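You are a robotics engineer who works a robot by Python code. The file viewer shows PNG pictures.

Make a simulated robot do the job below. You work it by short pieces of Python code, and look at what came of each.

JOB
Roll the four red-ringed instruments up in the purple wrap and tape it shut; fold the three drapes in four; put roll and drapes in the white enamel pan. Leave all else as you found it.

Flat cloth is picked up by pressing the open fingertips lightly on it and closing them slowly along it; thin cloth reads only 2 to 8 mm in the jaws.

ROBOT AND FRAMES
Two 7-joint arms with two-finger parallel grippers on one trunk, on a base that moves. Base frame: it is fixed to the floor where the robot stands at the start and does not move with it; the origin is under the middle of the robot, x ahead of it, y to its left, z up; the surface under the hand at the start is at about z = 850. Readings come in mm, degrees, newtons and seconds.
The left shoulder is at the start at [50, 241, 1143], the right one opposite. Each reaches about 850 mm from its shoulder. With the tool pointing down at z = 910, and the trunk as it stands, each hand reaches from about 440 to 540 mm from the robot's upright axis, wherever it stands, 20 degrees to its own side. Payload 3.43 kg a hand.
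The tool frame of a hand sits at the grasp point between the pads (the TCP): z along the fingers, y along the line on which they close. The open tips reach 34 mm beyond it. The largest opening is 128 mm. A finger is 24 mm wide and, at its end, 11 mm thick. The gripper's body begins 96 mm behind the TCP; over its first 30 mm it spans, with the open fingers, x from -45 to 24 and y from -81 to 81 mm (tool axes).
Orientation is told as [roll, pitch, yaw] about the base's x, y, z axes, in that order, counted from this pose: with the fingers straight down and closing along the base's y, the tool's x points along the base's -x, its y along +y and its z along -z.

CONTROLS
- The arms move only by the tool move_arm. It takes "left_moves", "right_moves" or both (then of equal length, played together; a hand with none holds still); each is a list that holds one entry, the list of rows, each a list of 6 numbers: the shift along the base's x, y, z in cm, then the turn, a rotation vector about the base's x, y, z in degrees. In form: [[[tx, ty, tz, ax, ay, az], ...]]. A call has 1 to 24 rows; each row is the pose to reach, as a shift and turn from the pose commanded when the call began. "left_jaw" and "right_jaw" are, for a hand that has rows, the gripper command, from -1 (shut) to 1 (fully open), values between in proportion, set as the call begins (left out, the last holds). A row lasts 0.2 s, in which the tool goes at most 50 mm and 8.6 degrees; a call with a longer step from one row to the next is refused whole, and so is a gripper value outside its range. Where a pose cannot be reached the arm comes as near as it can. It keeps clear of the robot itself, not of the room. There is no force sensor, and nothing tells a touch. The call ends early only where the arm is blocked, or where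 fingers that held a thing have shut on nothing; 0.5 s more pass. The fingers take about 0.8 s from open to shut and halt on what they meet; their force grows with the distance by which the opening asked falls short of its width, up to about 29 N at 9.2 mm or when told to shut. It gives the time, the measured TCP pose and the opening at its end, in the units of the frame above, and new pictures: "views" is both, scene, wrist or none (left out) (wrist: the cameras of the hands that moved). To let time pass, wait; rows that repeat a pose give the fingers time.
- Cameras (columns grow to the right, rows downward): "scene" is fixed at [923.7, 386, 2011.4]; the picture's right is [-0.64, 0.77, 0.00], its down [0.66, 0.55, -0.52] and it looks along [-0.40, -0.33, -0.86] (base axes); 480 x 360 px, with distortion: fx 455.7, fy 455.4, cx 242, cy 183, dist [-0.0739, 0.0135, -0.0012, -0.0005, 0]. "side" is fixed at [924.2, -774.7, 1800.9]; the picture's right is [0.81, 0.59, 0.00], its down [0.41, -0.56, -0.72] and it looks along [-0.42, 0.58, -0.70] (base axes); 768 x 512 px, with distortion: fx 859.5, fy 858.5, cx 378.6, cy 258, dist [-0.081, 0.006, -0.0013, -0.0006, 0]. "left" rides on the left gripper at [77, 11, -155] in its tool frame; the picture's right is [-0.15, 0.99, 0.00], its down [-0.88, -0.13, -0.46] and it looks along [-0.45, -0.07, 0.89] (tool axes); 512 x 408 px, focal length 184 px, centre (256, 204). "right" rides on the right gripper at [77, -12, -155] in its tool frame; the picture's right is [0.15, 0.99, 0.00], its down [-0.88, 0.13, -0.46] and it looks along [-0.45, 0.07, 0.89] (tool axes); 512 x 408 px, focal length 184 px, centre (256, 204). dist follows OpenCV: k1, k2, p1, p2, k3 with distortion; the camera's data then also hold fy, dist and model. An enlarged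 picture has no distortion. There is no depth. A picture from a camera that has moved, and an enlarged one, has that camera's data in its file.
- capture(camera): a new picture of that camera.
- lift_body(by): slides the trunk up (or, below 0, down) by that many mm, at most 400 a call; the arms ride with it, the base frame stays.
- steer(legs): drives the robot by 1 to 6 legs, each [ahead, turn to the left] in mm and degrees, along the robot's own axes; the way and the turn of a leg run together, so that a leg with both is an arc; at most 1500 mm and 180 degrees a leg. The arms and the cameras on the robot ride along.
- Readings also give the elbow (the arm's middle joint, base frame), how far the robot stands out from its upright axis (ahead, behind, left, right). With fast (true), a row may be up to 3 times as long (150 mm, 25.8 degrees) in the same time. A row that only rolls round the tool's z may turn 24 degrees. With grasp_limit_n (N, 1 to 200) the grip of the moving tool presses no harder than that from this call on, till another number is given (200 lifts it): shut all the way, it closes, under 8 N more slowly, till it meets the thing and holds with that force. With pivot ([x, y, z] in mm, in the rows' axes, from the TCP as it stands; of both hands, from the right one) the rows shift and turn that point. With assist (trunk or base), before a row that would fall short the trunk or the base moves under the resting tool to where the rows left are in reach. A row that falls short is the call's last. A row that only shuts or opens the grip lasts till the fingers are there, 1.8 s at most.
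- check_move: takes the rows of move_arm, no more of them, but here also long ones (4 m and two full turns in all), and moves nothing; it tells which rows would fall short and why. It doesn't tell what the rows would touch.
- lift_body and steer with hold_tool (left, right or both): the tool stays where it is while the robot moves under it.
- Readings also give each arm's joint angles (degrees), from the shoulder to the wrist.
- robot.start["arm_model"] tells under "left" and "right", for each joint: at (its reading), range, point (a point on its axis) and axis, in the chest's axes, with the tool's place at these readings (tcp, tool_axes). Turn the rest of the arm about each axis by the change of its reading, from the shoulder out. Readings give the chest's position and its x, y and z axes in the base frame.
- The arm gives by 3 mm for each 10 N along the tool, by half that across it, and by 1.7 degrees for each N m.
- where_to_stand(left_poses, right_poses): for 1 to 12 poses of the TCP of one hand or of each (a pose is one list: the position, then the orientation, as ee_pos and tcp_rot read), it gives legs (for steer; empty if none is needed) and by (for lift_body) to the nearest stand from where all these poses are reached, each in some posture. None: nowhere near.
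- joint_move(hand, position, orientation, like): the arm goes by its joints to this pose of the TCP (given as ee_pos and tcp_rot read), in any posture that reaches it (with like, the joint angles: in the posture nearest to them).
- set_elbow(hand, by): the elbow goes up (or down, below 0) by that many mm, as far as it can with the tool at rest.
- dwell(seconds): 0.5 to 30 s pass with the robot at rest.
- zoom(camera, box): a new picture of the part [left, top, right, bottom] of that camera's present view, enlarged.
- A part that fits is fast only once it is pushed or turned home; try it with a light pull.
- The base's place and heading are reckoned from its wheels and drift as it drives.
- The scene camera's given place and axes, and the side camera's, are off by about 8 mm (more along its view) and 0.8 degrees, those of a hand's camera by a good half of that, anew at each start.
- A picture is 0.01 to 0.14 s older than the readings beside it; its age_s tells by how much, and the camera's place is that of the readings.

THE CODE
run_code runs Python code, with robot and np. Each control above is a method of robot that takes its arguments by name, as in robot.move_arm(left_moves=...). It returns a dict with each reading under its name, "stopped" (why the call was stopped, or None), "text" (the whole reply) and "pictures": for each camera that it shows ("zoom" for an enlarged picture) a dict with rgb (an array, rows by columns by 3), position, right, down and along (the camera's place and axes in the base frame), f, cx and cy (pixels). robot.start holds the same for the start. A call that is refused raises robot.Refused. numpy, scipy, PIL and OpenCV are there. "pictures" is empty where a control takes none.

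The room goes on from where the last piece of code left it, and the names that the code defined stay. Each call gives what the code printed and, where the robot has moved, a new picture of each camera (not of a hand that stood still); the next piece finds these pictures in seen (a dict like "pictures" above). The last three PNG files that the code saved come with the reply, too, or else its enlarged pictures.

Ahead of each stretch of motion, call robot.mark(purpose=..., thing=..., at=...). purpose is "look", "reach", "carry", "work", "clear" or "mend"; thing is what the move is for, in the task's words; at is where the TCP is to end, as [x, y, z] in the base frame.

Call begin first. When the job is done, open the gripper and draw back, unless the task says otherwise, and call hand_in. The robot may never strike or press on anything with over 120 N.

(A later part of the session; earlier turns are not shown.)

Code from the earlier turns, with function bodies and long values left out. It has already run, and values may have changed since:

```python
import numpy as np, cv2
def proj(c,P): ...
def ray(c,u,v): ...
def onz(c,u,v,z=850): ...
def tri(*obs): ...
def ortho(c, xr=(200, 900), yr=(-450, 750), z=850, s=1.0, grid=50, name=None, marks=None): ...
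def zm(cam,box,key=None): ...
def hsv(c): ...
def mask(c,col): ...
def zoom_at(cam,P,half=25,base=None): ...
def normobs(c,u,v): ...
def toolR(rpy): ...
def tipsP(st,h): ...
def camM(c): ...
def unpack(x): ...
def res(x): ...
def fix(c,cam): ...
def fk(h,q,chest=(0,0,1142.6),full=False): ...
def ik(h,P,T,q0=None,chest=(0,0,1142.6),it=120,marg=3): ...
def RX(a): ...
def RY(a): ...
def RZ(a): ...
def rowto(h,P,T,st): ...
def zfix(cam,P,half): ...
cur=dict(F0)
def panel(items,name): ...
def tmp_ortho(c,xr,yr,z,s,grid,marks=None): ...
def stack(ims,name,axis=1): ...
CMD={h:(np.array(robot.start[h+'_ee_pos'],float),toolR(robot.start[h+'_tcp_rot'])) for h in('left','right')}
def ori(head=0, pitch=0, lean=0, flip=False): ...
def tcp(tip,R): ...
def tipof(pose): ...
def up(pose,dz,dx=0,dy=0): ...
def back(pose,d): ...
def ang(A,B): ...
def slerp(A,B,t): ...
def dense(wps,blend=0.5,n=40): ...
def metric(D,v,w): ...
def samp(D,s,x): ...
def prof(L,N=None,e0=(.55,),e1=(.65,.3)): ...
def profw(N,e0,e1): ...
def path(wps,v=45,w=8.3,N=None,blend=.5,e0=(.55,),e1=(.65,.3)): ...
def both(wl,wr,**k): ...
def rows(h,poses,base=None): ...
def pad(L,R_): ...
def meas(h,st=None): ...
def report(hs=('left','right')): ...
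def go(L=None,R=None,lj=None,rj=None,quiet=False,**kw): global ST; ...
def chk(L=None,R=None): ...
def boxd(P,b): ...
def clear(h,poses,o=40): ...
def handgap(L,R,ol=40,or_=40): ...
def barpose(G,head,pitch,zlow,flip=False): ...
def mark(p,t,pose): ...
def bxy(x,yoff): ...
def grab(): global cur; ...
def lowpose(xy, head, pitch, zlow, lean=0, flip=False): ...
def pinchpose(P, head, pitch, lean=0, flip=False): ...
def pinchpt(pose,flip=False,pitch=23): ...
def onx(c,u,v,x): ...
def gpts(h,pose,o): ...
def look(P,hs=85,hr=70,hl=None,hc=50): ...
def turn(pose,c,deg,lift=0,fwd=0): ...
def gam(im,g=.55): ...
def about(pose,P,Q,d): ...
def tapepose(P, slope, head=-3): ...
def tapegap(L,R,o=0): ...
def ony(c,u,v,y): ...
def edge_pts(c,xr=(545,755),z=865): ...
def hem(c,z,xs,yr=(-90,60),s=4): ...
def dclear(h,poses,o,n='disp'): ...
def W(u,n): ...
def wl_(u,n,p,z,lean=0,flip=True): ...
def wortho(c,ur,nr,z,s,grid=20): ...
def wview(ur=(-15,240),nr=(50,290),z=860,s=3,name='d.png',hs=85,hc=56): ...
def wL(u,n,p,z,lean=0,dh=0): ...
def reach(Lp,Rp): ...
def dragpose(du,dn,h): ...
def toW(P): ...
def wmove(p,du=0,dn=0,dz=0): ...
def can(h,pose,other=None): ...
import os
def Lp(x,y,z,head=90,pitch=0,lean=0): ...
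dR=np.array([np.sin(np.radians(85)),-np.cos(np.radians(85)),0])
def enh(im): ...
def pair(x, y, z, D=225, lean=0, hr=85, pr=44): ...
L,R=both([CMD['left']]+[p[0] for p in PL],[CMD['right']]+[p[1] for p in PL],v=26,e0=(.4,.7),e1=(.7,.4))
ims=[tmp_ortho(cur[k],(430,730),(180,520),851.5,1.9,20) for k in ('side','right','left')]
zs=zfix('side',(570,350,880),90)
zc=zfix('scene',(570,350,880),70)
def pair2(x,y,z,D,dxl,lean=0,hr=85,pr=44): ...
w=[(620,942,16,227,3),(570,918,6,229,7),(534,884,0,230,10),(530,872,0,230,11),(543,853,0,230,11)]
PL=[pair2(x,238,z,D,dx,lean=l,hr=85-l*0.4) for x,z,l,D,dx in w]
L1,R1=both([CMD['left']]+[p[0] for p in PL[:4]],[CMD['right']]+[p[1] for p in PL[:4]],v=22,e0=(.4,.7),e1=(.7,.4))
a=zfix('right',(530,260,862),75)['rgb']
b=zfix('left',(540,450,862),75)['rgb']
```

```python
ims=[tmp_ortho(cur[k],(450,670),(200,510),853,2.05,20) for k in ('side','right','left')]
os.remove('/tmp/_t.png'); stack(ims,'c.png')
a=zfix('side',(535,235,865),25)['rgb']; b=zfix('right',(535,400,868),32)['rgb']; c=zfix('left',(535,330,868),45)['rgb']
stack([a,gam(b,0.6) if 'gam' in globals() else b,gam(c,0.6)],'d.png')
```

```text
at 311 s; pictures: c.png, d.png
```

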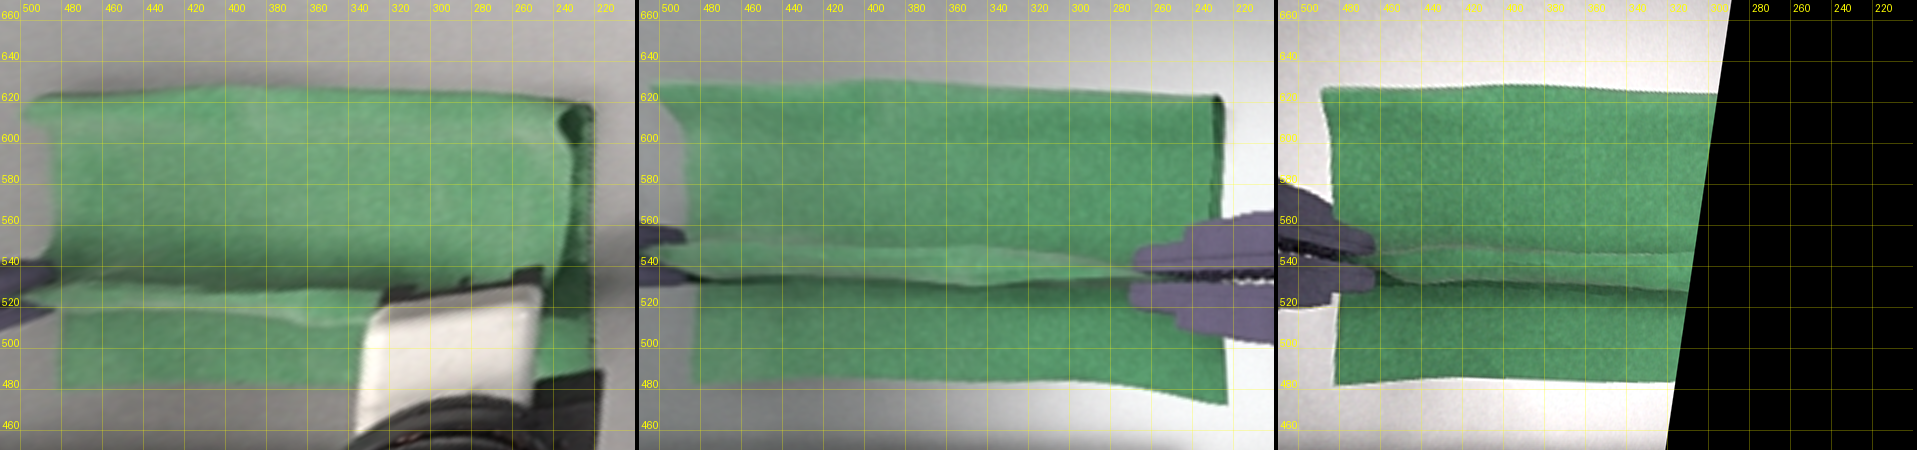

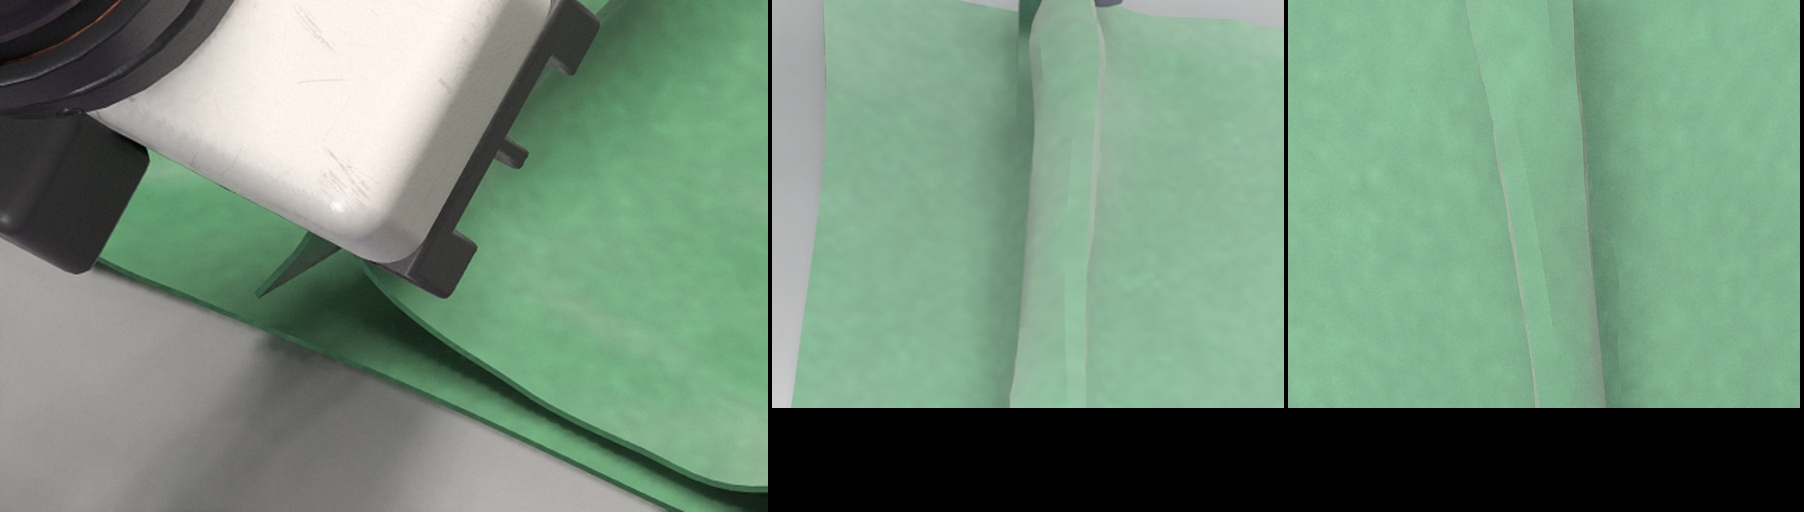

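```python
FL,FR=pair2(542,238,852.3,230,14)
L,R=both([CMD['left'],FL],[CMD['right'],FR],v=11)
mark('work','green drape',FR)
go(L,R)
def spread(o,o0=3):
    d=(o-o0)/2
    return up(FL,0,-d),(FR[0]-dR*d,FR[1])
for o in (22,):
    a,b=spread(o); go([ (0.5*(CMD['left'][0]+a[0]),a[1]),a],[(0.5*(CMD['right'][0]+b[0]),b[1]),b],lj=o,rj=o)
grab()
a=zfix('right',(530,260,862),75)['rgb']; b=zfix('left',(540,450,862),75)['rgb']
stack([a,b],'b.png')
```

```text
t 312.7 rows 4 chest z 1142.6
  left tip [556.5 466.4 854.5] err [ 0.3 -1.5  2.2] 0.4 open 3.3 q [98, 51, -110, 57, -78, 81, -86]
  right tip [542.3 245.2 862. ] err [-0.5 -0.   1.3] 0.3 open 2.6 q [79, -7, -88, 51, -75, 47, -38]
t 313.7 rows 2 chest z 1142.3
  left tip [546.7 468.2 853.2] err [0.2 0.1 0.9] 0.3 open 22.2 q [100, 53, -113, 61, -77, 80, -85]
  right tip [533.7 245.1 861.8] err [ 0.3 -1.   1. ] 0.5 open 21.5 q [79, -5, -89, 55, -76, 46, -35]
at 314 s; pictures: scene, right, left, side, b.png
```

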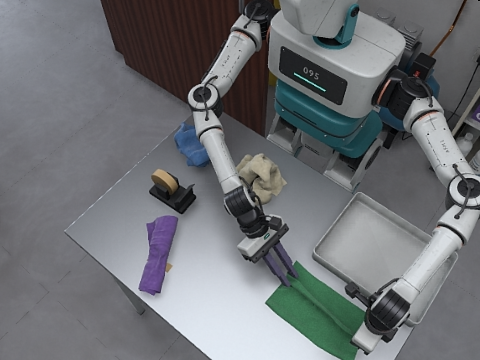

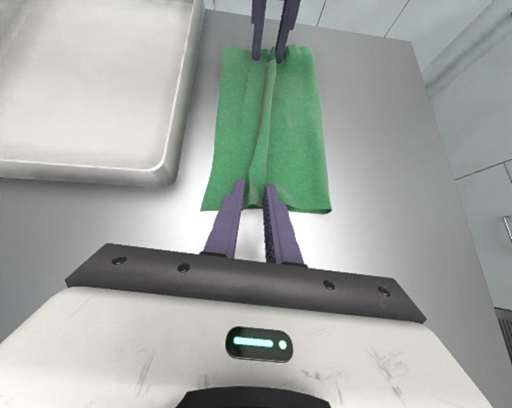

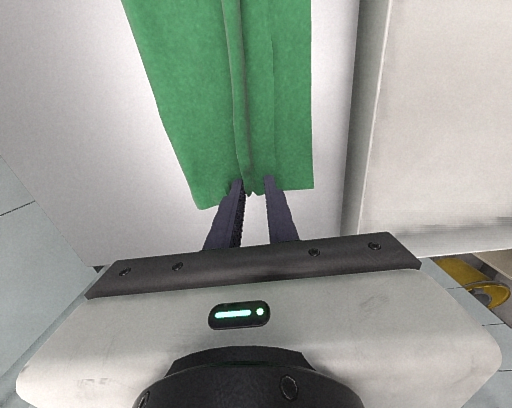

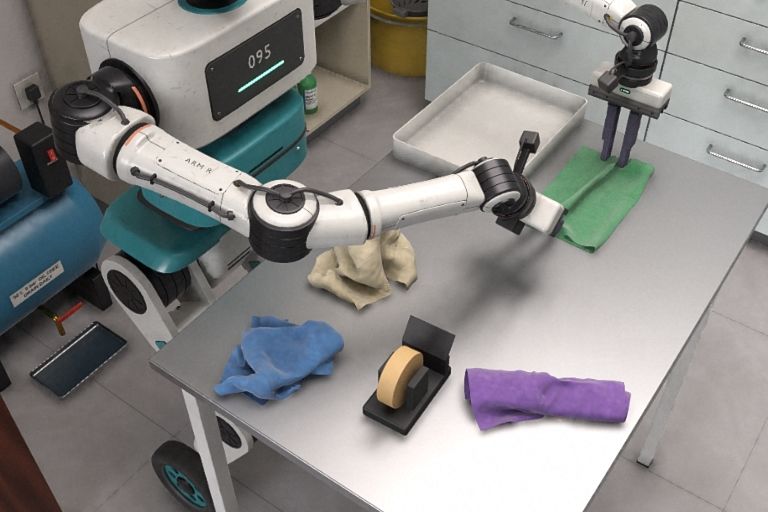

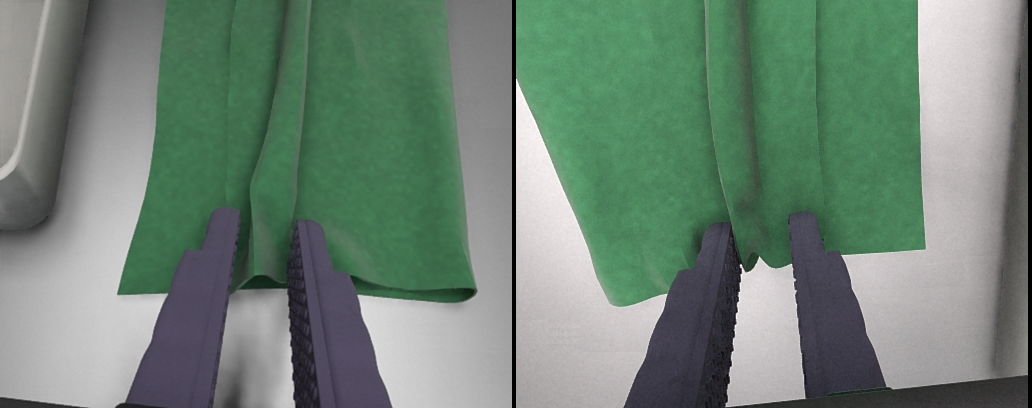

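```python
for o in (43,63):
    a,b=spread(o); go([ (0.5*(CMD['left'][0]+a[0]),a[1]),a],[(0.5*(CMD['right'][0]+b[0]),b[1]),b],lj=o,rj=o)
grab()
a=zfix('right',(530,260,862),75)['rgb']; b=zfix('left',(540,450,862),75)['rgb']
stack([a,b],'b.png')
ims=[tmp_ortho(cur[k],(450,670),(200,510),853,2.05,20) for k in ('side','right','left')]
os.remove('/tmp/_t.png'); stack(ims,'c.png')
```

```text
t 314.7 rows 2 chest z 1142.3
  left tip [536.1 467.6 853. ] err [ 0.  -0.5  0.7] 0.3 open 42.9 q [101, 55, -114, 65, -78, 80, -83]
  right tip [523.4 245.9 861.7] err [ 0.7 -1.   1.1] 0.2 open 42.5 q [80, -4, -90, 58, -78, 45, -32]
t 315.7 rows 2 chest z 1142.3
  left tip [526.  468.3 852.9] err [-0.1  0.2  0.6] 0.3 open 62.9 q [102, 57, -114, 68, -79, 80, -82]
  right tip [512.7 246.8 861.7] err [-0.2 -1.1  1. ] 0.3 open 63.3 q [80, -3, -92, 62, -79, 44, -28]
at 316 s; pictures: scene, right, left, side, b.png, c.png
```

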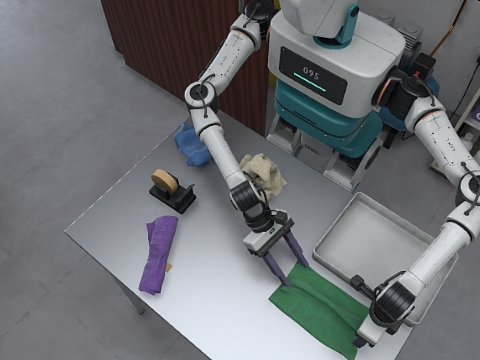

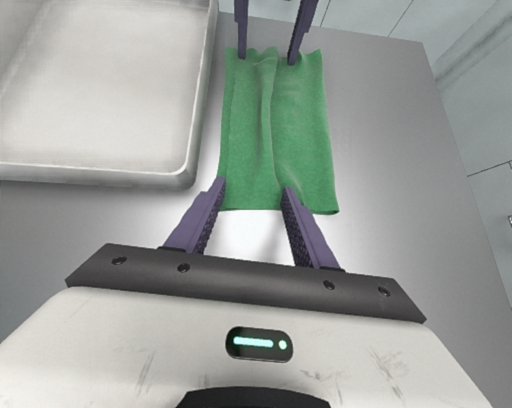

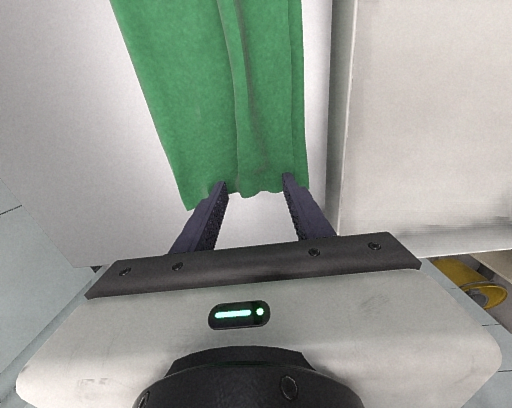

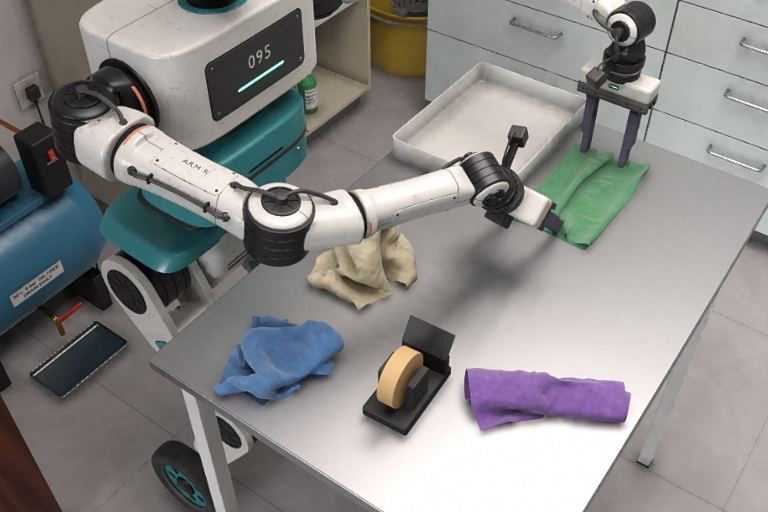

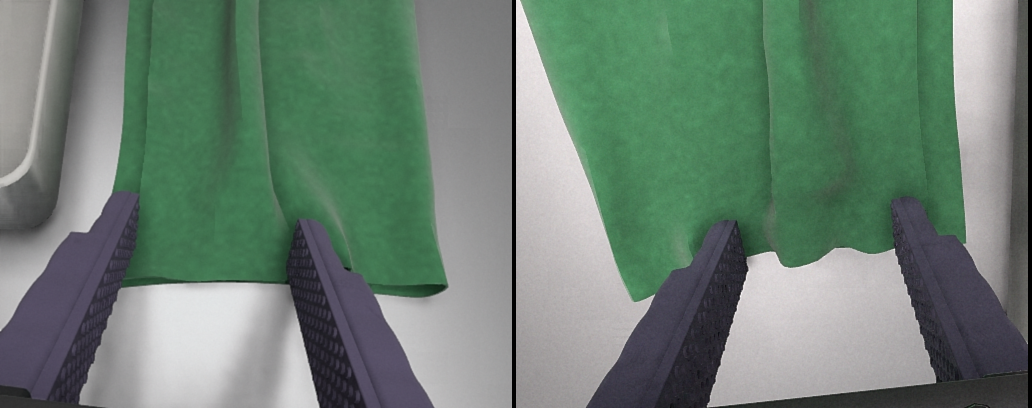

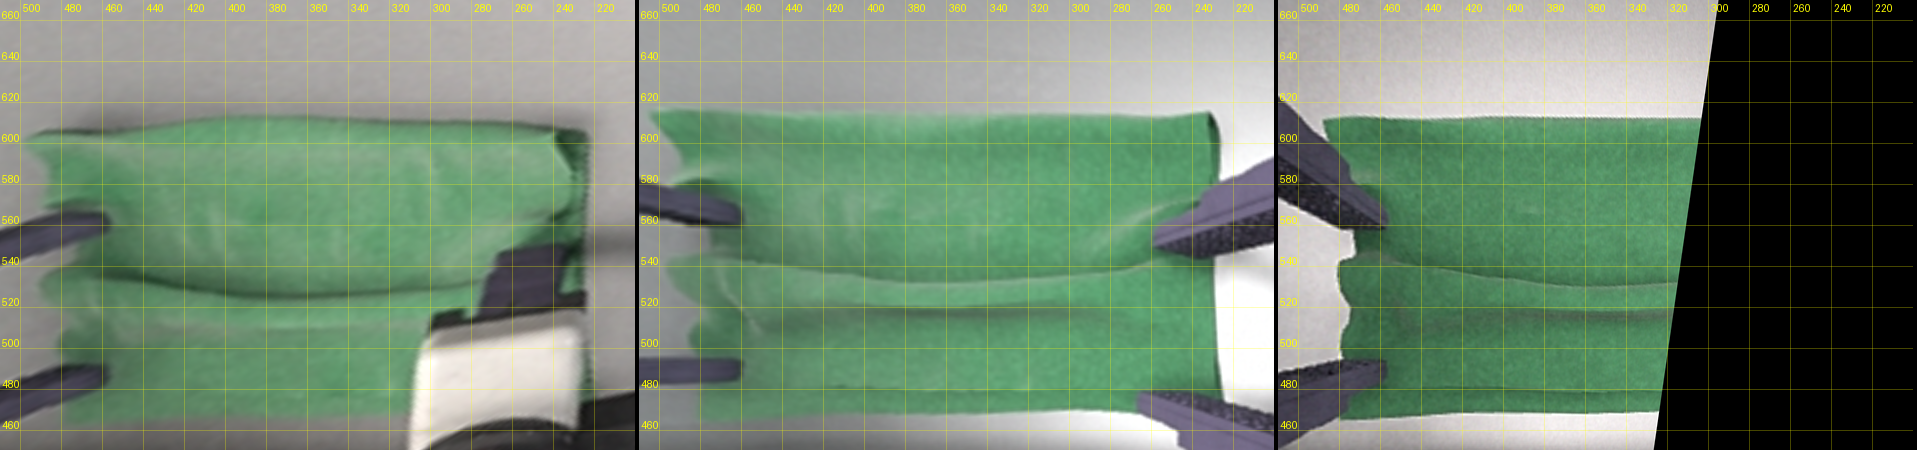

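```python
for o in (78,93):
    a=up(CMD['left'],0,7.5); b=(CMD['right'][0]+dR*7.5,CMD['right'][1])
    go([a],[b],lj=o,rj=o)
grab()
a=zfix('right',(530,260,862),75)['rgb']; b=zfix('left',(540,450,862),75)['rgb']
stack([a,b],'b.png')
ims=[tmp_ortho(cur[k],(450,670),(200,510),853,2.05,20) for k in ('side','right','left')]
os.remove('/tmp/_t.png'); stack(ims,'c.png')
```

```text
t 316.5 rows 1 chest z 1142.3
  left tip [533.3 467.9 853. ] err [-0.2 -0.2  0.7] 0.3 open 77.7 q [101, 56, -113, 66, -78, 80, -82]
  right tip [520.  246.3 861.5] err [-0.4 -0.9  0.8] 0.3 open 78.1 q [80, -4, -91, 59, -78, 44, -31]
t 317.3 rows 1 chest z 1142.3
  left tip [540.4 467.6 852.9] err [-0.6 -0.5  0.6] 0.3 open 92.5 q [100, 54, -113, 63, -78, 80, -84]
  right tip [527.1 245.6 861.4] err [-0.7 -0.8  0.8] 0.2 open 93.2 q [79, -5, -90, 57, -77, 45, -33]
at 317 s; pictures: scene, right, left, side, b.png, c.png
```

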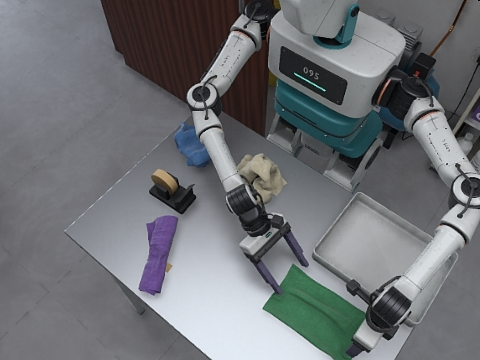

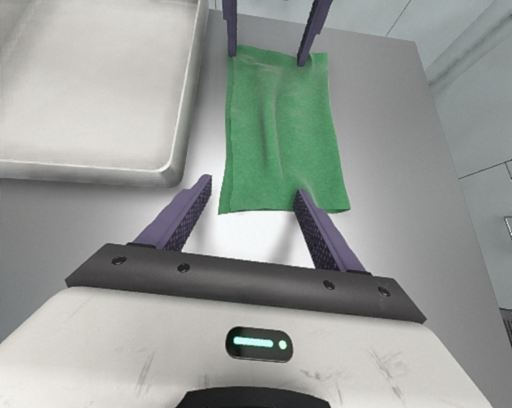

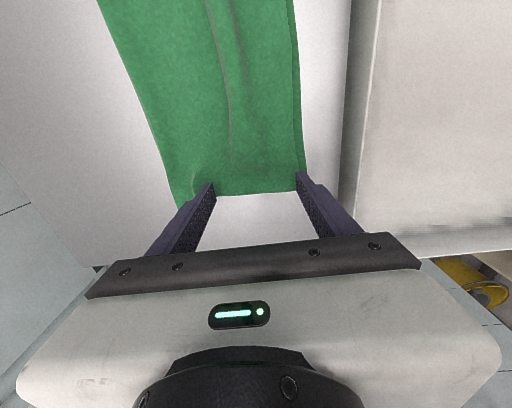

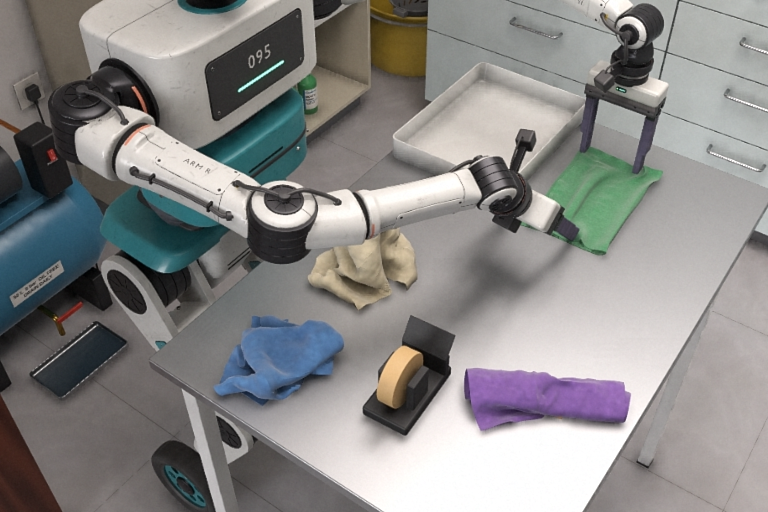

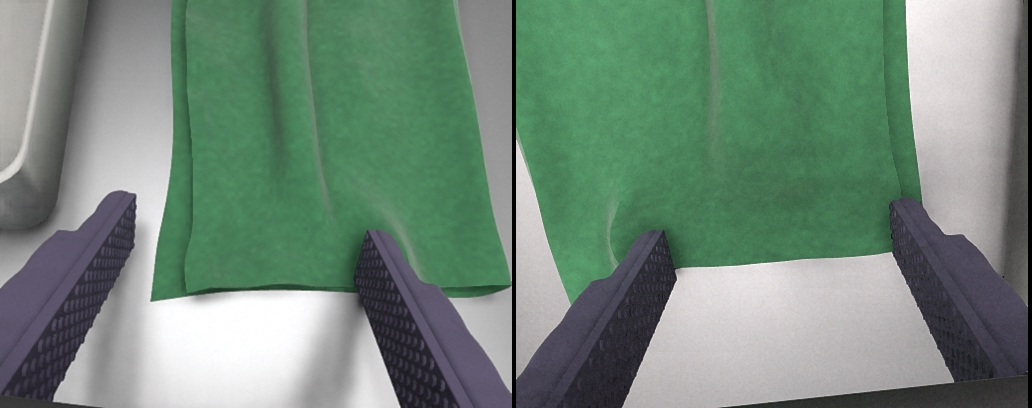

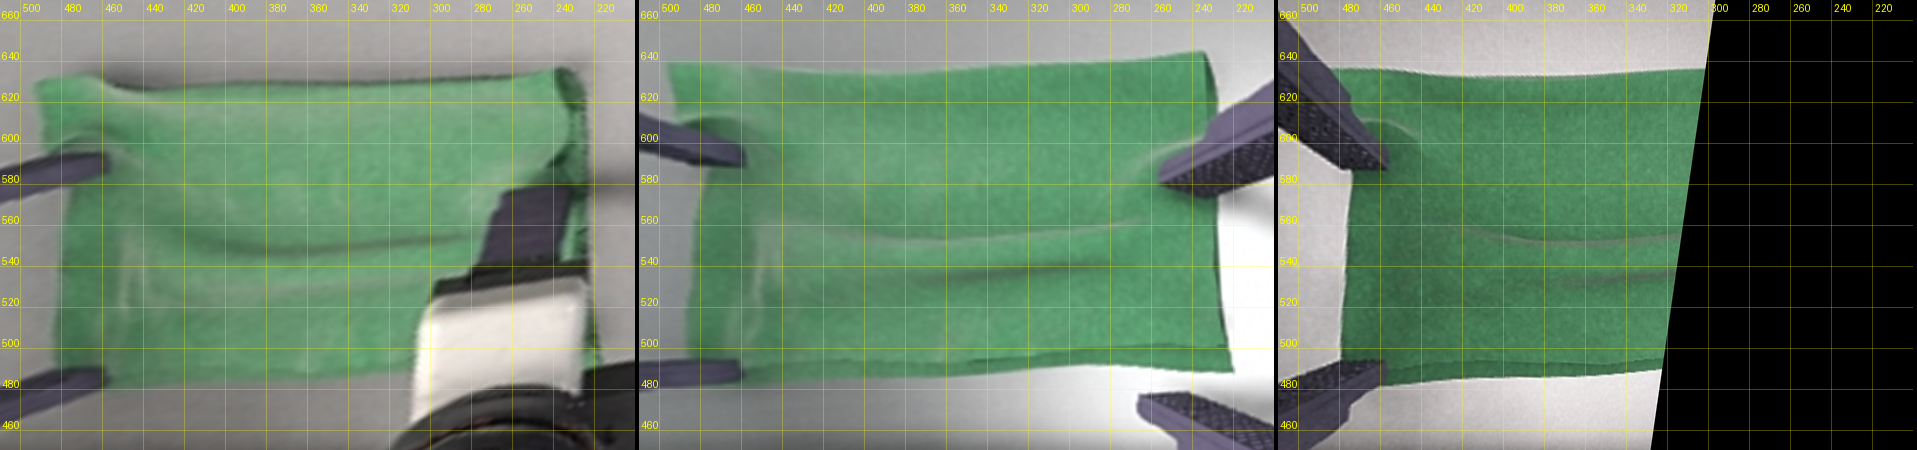

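```python
GM=Lp(562,353,851.3,0,0,0)
hR=tcp((440,-70,985),ori(10,5,0,True))
wl=[CMD['left'],up(CMD['left'],35,2,-5),Lp(556,390,900,30,0,0),up(GM,28)]
wr=[CMD['right'],up(CMD['right'],45,0,-15),lowpose((490,90),55,30,985,flip=True),hR]
L,R=both(wl,wr)
chk(L,R); clear('left',L,93); clear('right',R,93); handgap(L,R,93,93)
```

```text
chk 13 every row is in reach
left clear {'fing-table': (26.2, 0)}
right clear {'fing-table': (24.6, 0), 'fing-pan': (27.2, 0)}
handgap (np.float64(170.8), 0, 'cam', 'cam')
at 317 s; pictures: scene, side
```

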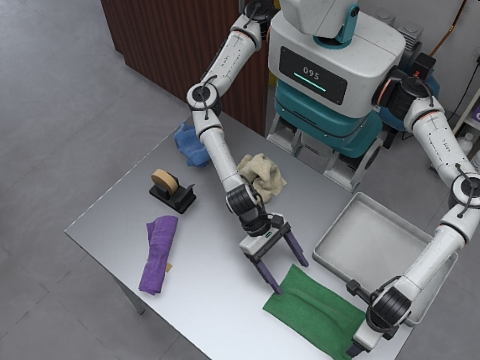

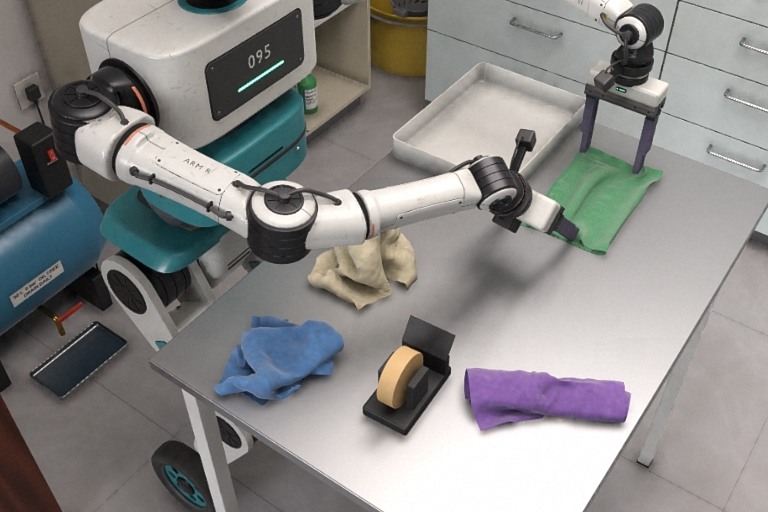

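```python
mark('reach','green drape',GM)
go(L,R)
grab()
ims=[tmp_ortho(cur[k],(450,670),(200,510),853,2.05,20) for k in ('side','scene','left')]
os.remove('/tmp/_t.png'); stack(ims,'c.png')
a=zfix('side',(562,353,860),70)['rgb']; b=zfix('right',(370,-20,880),100)['rgb']
stack([a,b],'b.png')
```

```text
t 320.4 rows 13 chest z 1142.4
  left tip [562.1 353.  879.4] err [ 0.1 -0.1  0.1] 0.2 open 92.9 q [100, 45, -106, 70, -80, 84, -158]
  right tip [440.5 -70.5 986. ] err [ 0.4 -0.4  1. ] 0.4 open 93.2 q [119, 25, -105, 101, -69, 82, 63]
at 320 s; pictures: scene, right, left, side, c.png, b.png
```

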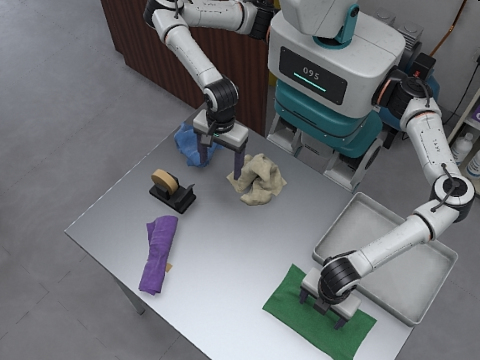

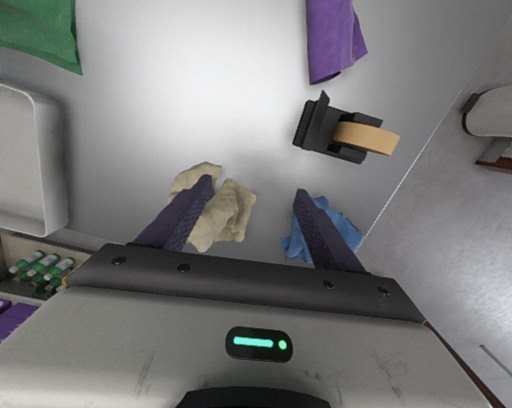

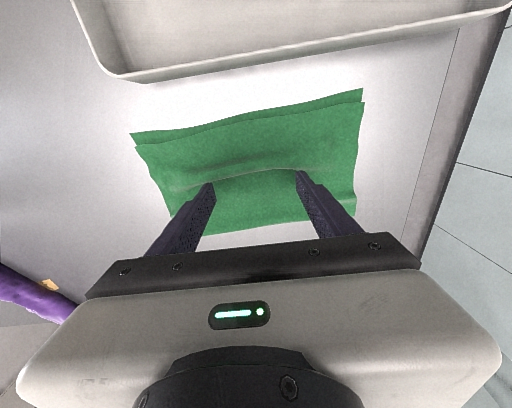

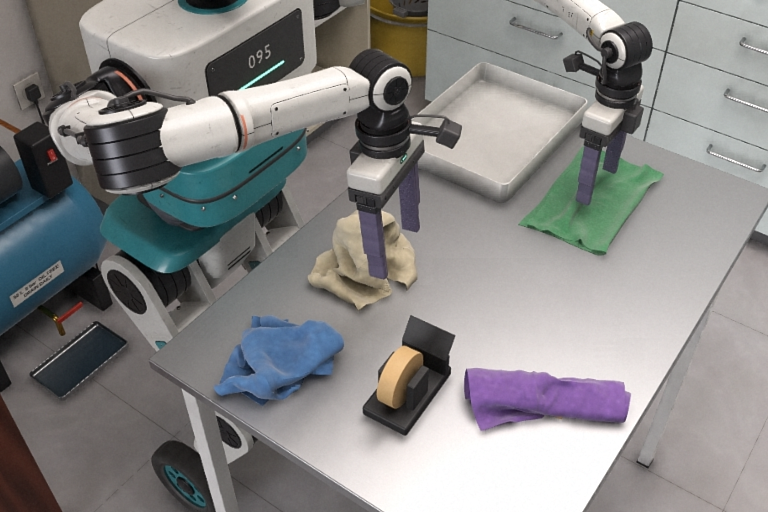

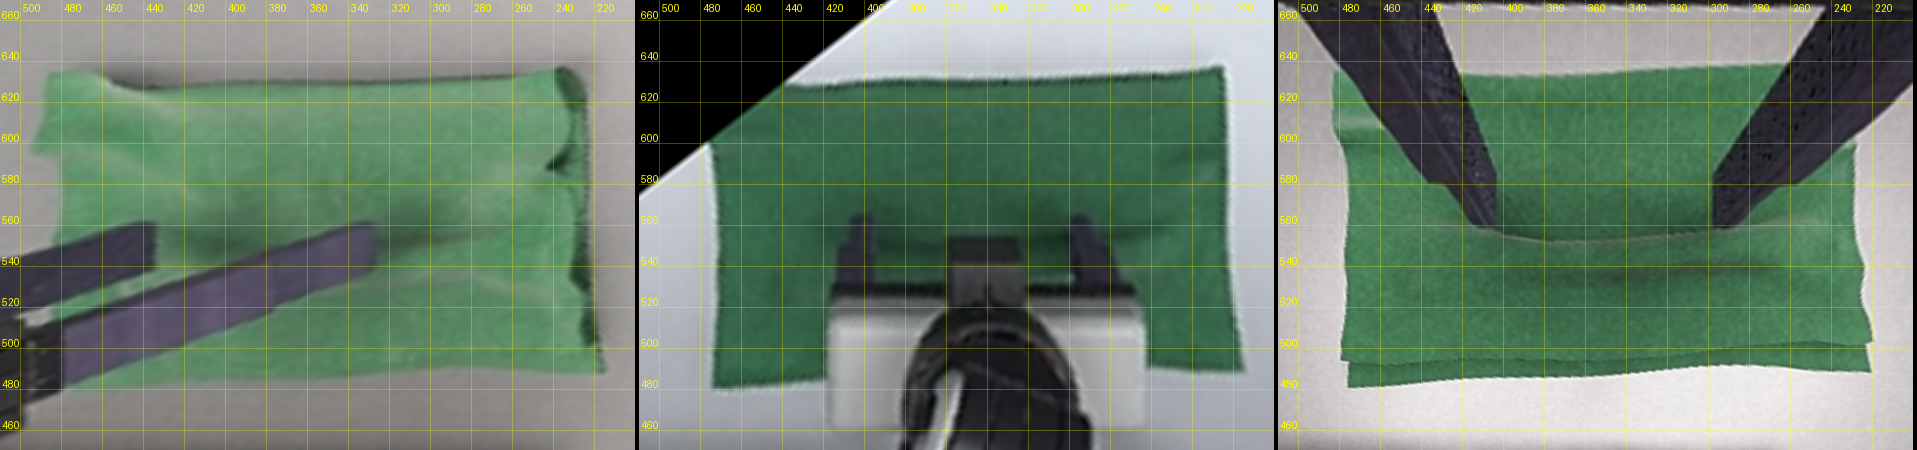

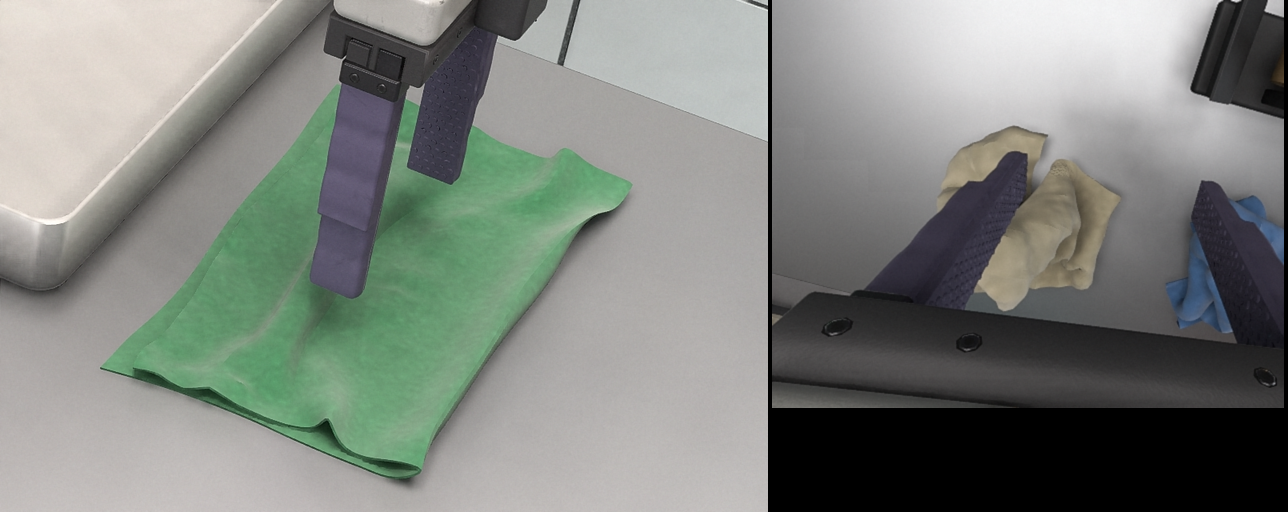

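```python
GM=Lp(565,350.5,851.3,1.5,0,0)
mark('work','green drape',GM)
go(path([CMD['left'],GM],v=10),lj=72)
go([GM],lj=0,grasp_limit_n=6.5)
grab()
a=zfix('side',(562,353,860),70)['rgb']; b=zfix('left',(540,350,865),90)['rgb']
stack([a,b],'b.png')
```

```text
t 321.6 rows 5 chest z 1142.7
  left tip [564.9 350.4 852.2] err [ 0.  -0.2  0.9] 0.2 open 71.8 q [98, 44, -108, 68, -80, 80, -156]
t 326.6 rows 1 chest z 1142.6
  left tip [564.9 350.5 852.2] err [-0.2  0.   0.9] 0.2 open 11.8 q [98, 45, -108, 69, -80, 80, -156]
at 327 s; pictures: scene, left, side, b.png
```

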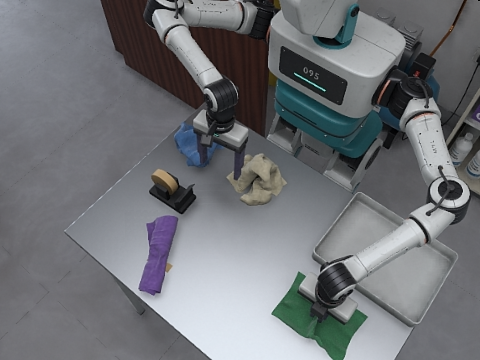

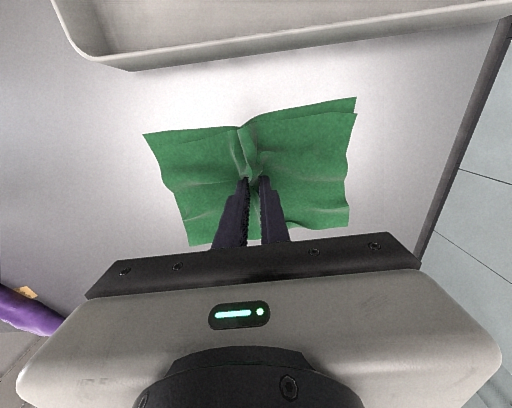

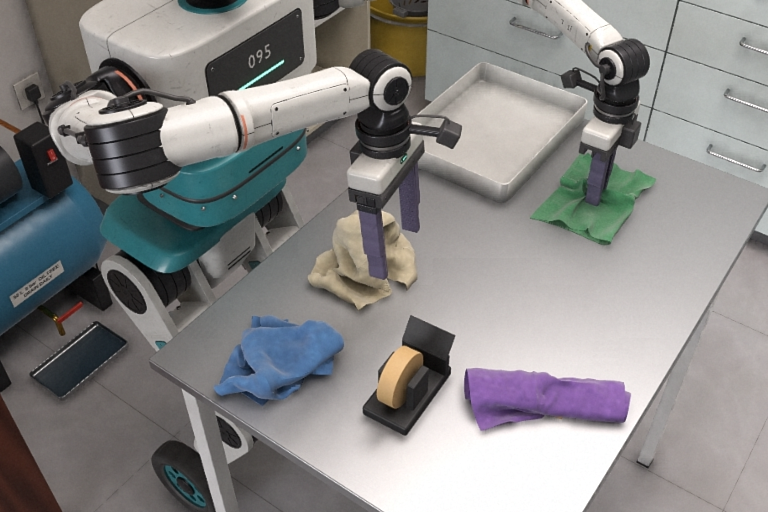

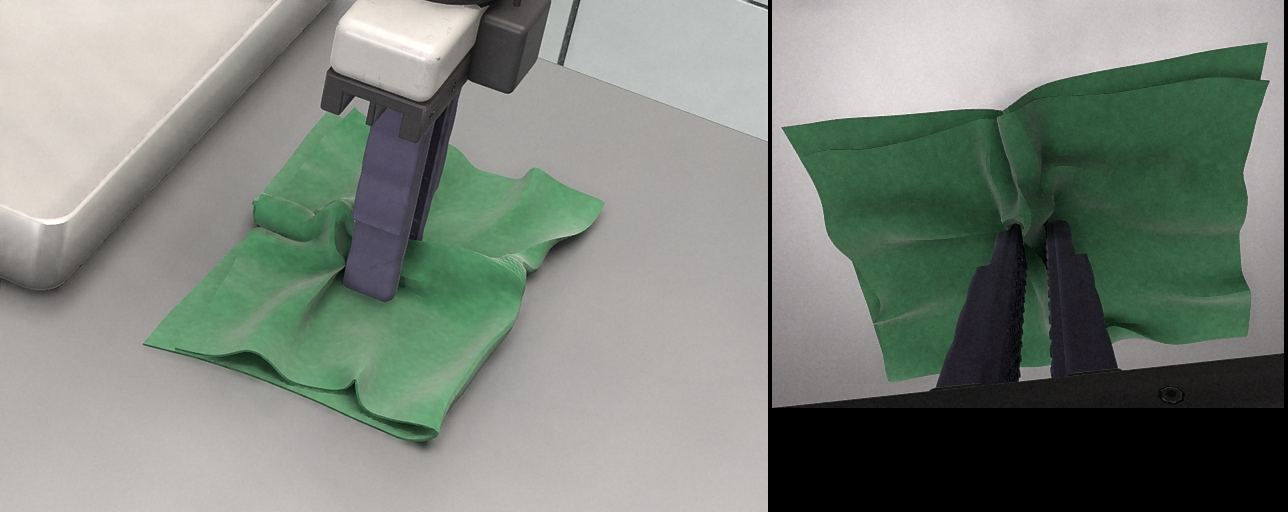

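```python
go([GM],lj=0,grasp_limit_n=16)
mark('work','green drape',up(GM,135))
go(path([GM,up(GM,60),up(GM,135,-3,15)],v=22,e0=(.25,.6)))
grab()
a=zfix('side',(562,353,920),75)['rgb']; b=zfix('left',(540,365,930),110)['rgb']; c=zfix('scene',(562,353,920),50)['rgb']
stack([a,b,c],'b.png')
```

```text
t 327.3 rows 1 chest z 1142.6
  left tip [564.9 350.  852.3] err [-0.2 -0.4  1. ] 0.2 open 10.4 q [98, 45, -108, 69, -80, 80, -156]
t 329.4 rows 9 chest z 1142.4
  left tip [562.4 365.6 986.5] err [0.4 0.  0.2] 0.3 open 10.0 q [111, 44, -106, 64, -76, 96, -160]
at 331 s; pictures: scene, left, side, b.png
```

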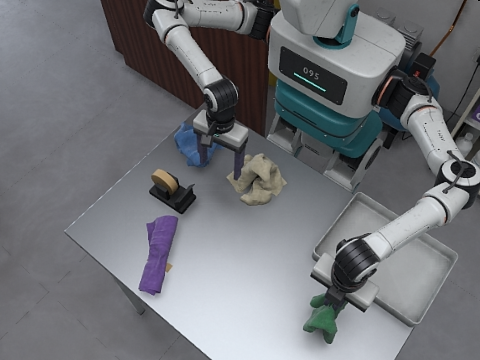

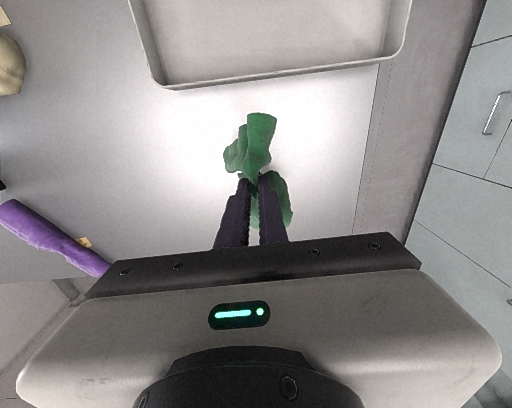

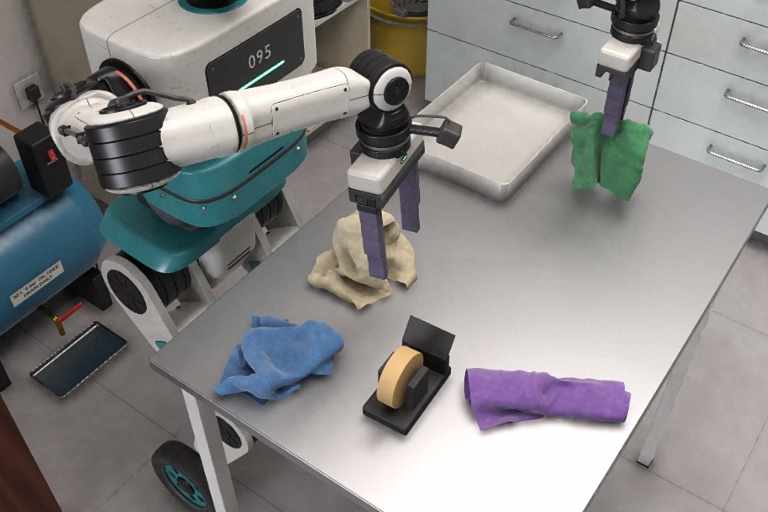

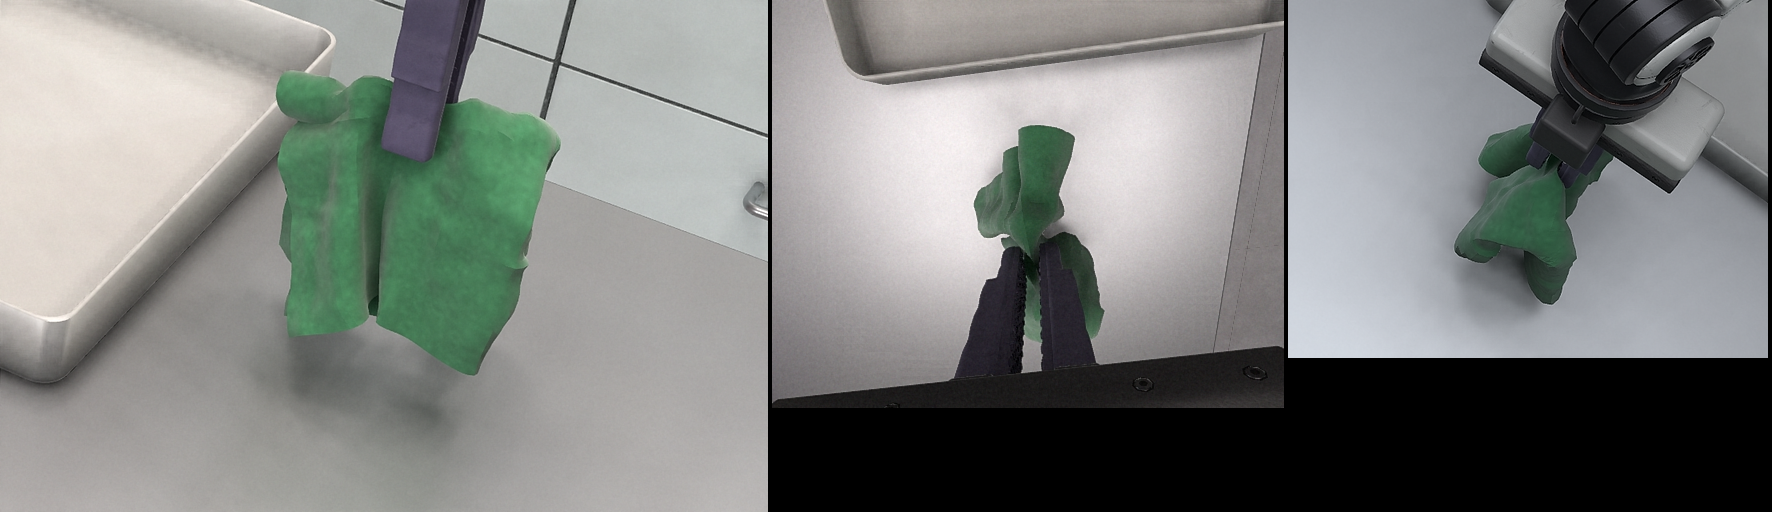

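```python
w=[Lp(562,398,960,1.5,0,8),Lp(562,470,903,1.5,0,28),Lp(562,505,876,1.5,0,42),Lp(562,522,871,1.5,0,45)]
L=path([CMD['left']]+w,v=22,e0=(.5,),e1=(.7,.4))
t=chk(L); clear('left',L,12)
if 'every row' in t:
    mark('carry','green drape',L[-1])
    go(L)
    grab()
    a=zfix('side',(562,460,860),55)['rgb']; b=zfix('left',(545,470,860),110)['rgb']; c=zfix('scene',(562,460,860),45)['rgb']
    stack([a,b,c],'b.png')
```

```text
chk 12 left hand would fall short: row 4, 5, 6, 7, 8, 9, 10, 11, 12 (row 4: joint 7 at its end (1 is at the shoulder); short by 9.0 mm and 2.0 degrees; no clear posture reaches the last pose from here; it does with the base 200.0 mm ahead and 0.0 to the left; with assist the robot looks for a place from which the rows are in reach)
left clear {'fing-table': (8.7, 11)}
at 331 s; pictures: scene, side
```

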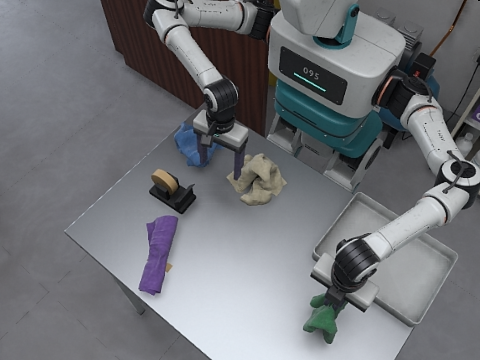

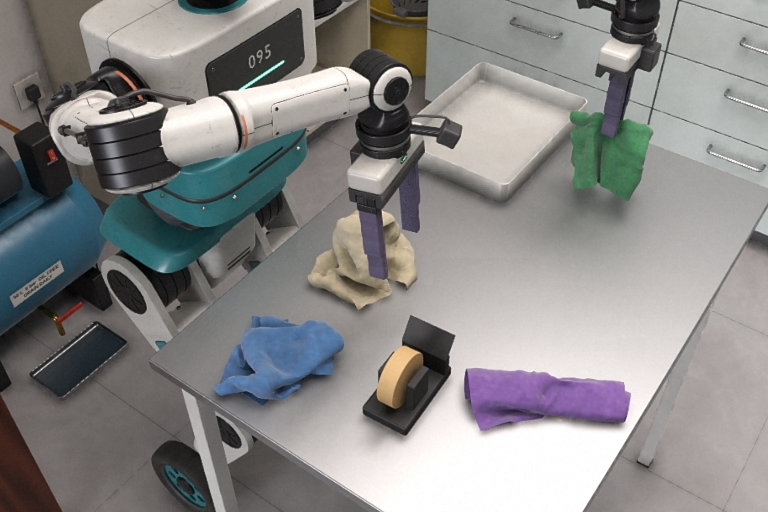

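```python
top=Lp(552,528,982,3,0,-8)
L1=path([CMD['left'],top],v=36)
w=[Lp(552,500,950,3,0,-15),Lp(552,440,900,3,0,-32),Lp(552,410,877,3,0,-43),Lp(552,392,872,3,0,-45)]
L2=path([top]+w,v=22,e0=(.5,),e1=(.7,.4))
L=L1+L2
t=chk(L); clear('left',L,12)
if 'every row' in t:
    mark('carry','green drape',L[-1])
    go(L)
    grab()
    a=zfix('side',(552,450,860),55)['rgb']; b=zfix('left',(545,440,860),110)['rgb']; c=zfix('scene',(552,450,860),45)['rgb']
    stack([a,b,c],'b.png')
```

```text
chk 17 left hand would fall short: row 4, 5, 6, 7 (row 4: joint 7 at its end (1 is at the shoulder); short by 14.0 mm and 1.0 degrees; another posture of the arm reaches the last pose; with assist the robot looks for a place from which the rows are in reach)
left clear {'fing-table': (9.7, 16)}
at 331 s; pictures: scene, side
```

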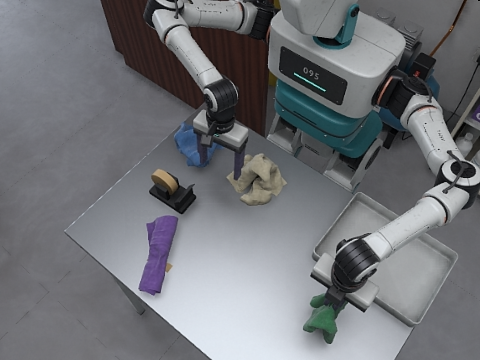

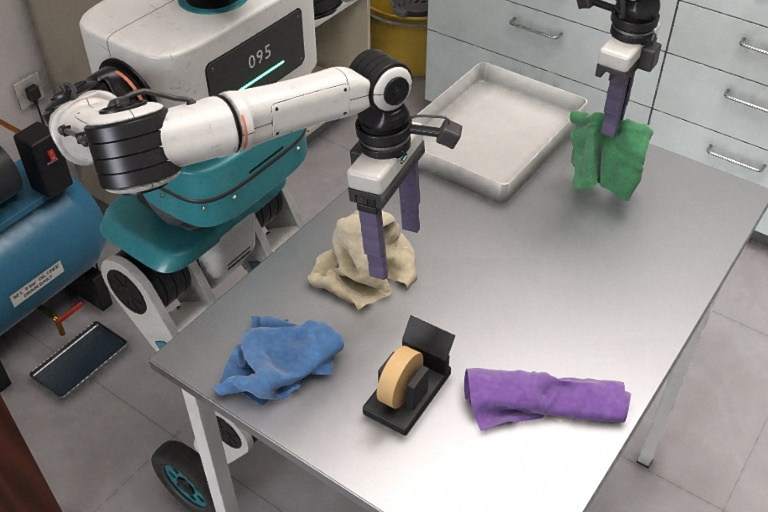

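```python
H=18; m=np.array([np.sin(np.radians(H)),-np.cos(np.radians(H))]); S=np.array([538,522.])
top=Lp(*S,982,H,0,-10)
L1=path([CMD['left'],top],v=36)
w=[Lp(*(S+m*s),z,H,0,l) for s,z,l in [(28,950,-17),(88,900,-32),(118,877,-43),(136,872,-45)]]
L2=path([top]+w,v=22,e0=(.5,),e1=(.7,.4))
L=L1+L2
t=chk(L); clear('left',L,12)
if 'every row' in t:
    mark('carry','green drape',L[-1])
    go(L)
    grab()
    a=zfix('side',(560,450,860),55)['rgb']; b=zfix('left',(555,440,860),110)['rgb']; c=zfix('scene',(560,450,860),45)['rgb']
    stack([a,b,c],'b.png')
```

```text
chk 17 every row is in reach
left clear {'fing-table': (9.7, 16)}
t 334.3 rows 17 chest z 1143.5
  left tip [579.5 393.  871.7] err [-0.6  0.2 -0.3] 0.3 open 4.1 q [91, 11, -123, 34, -97, 102, -142]
at 334 s; pictures: scene, left, side, b.png
```

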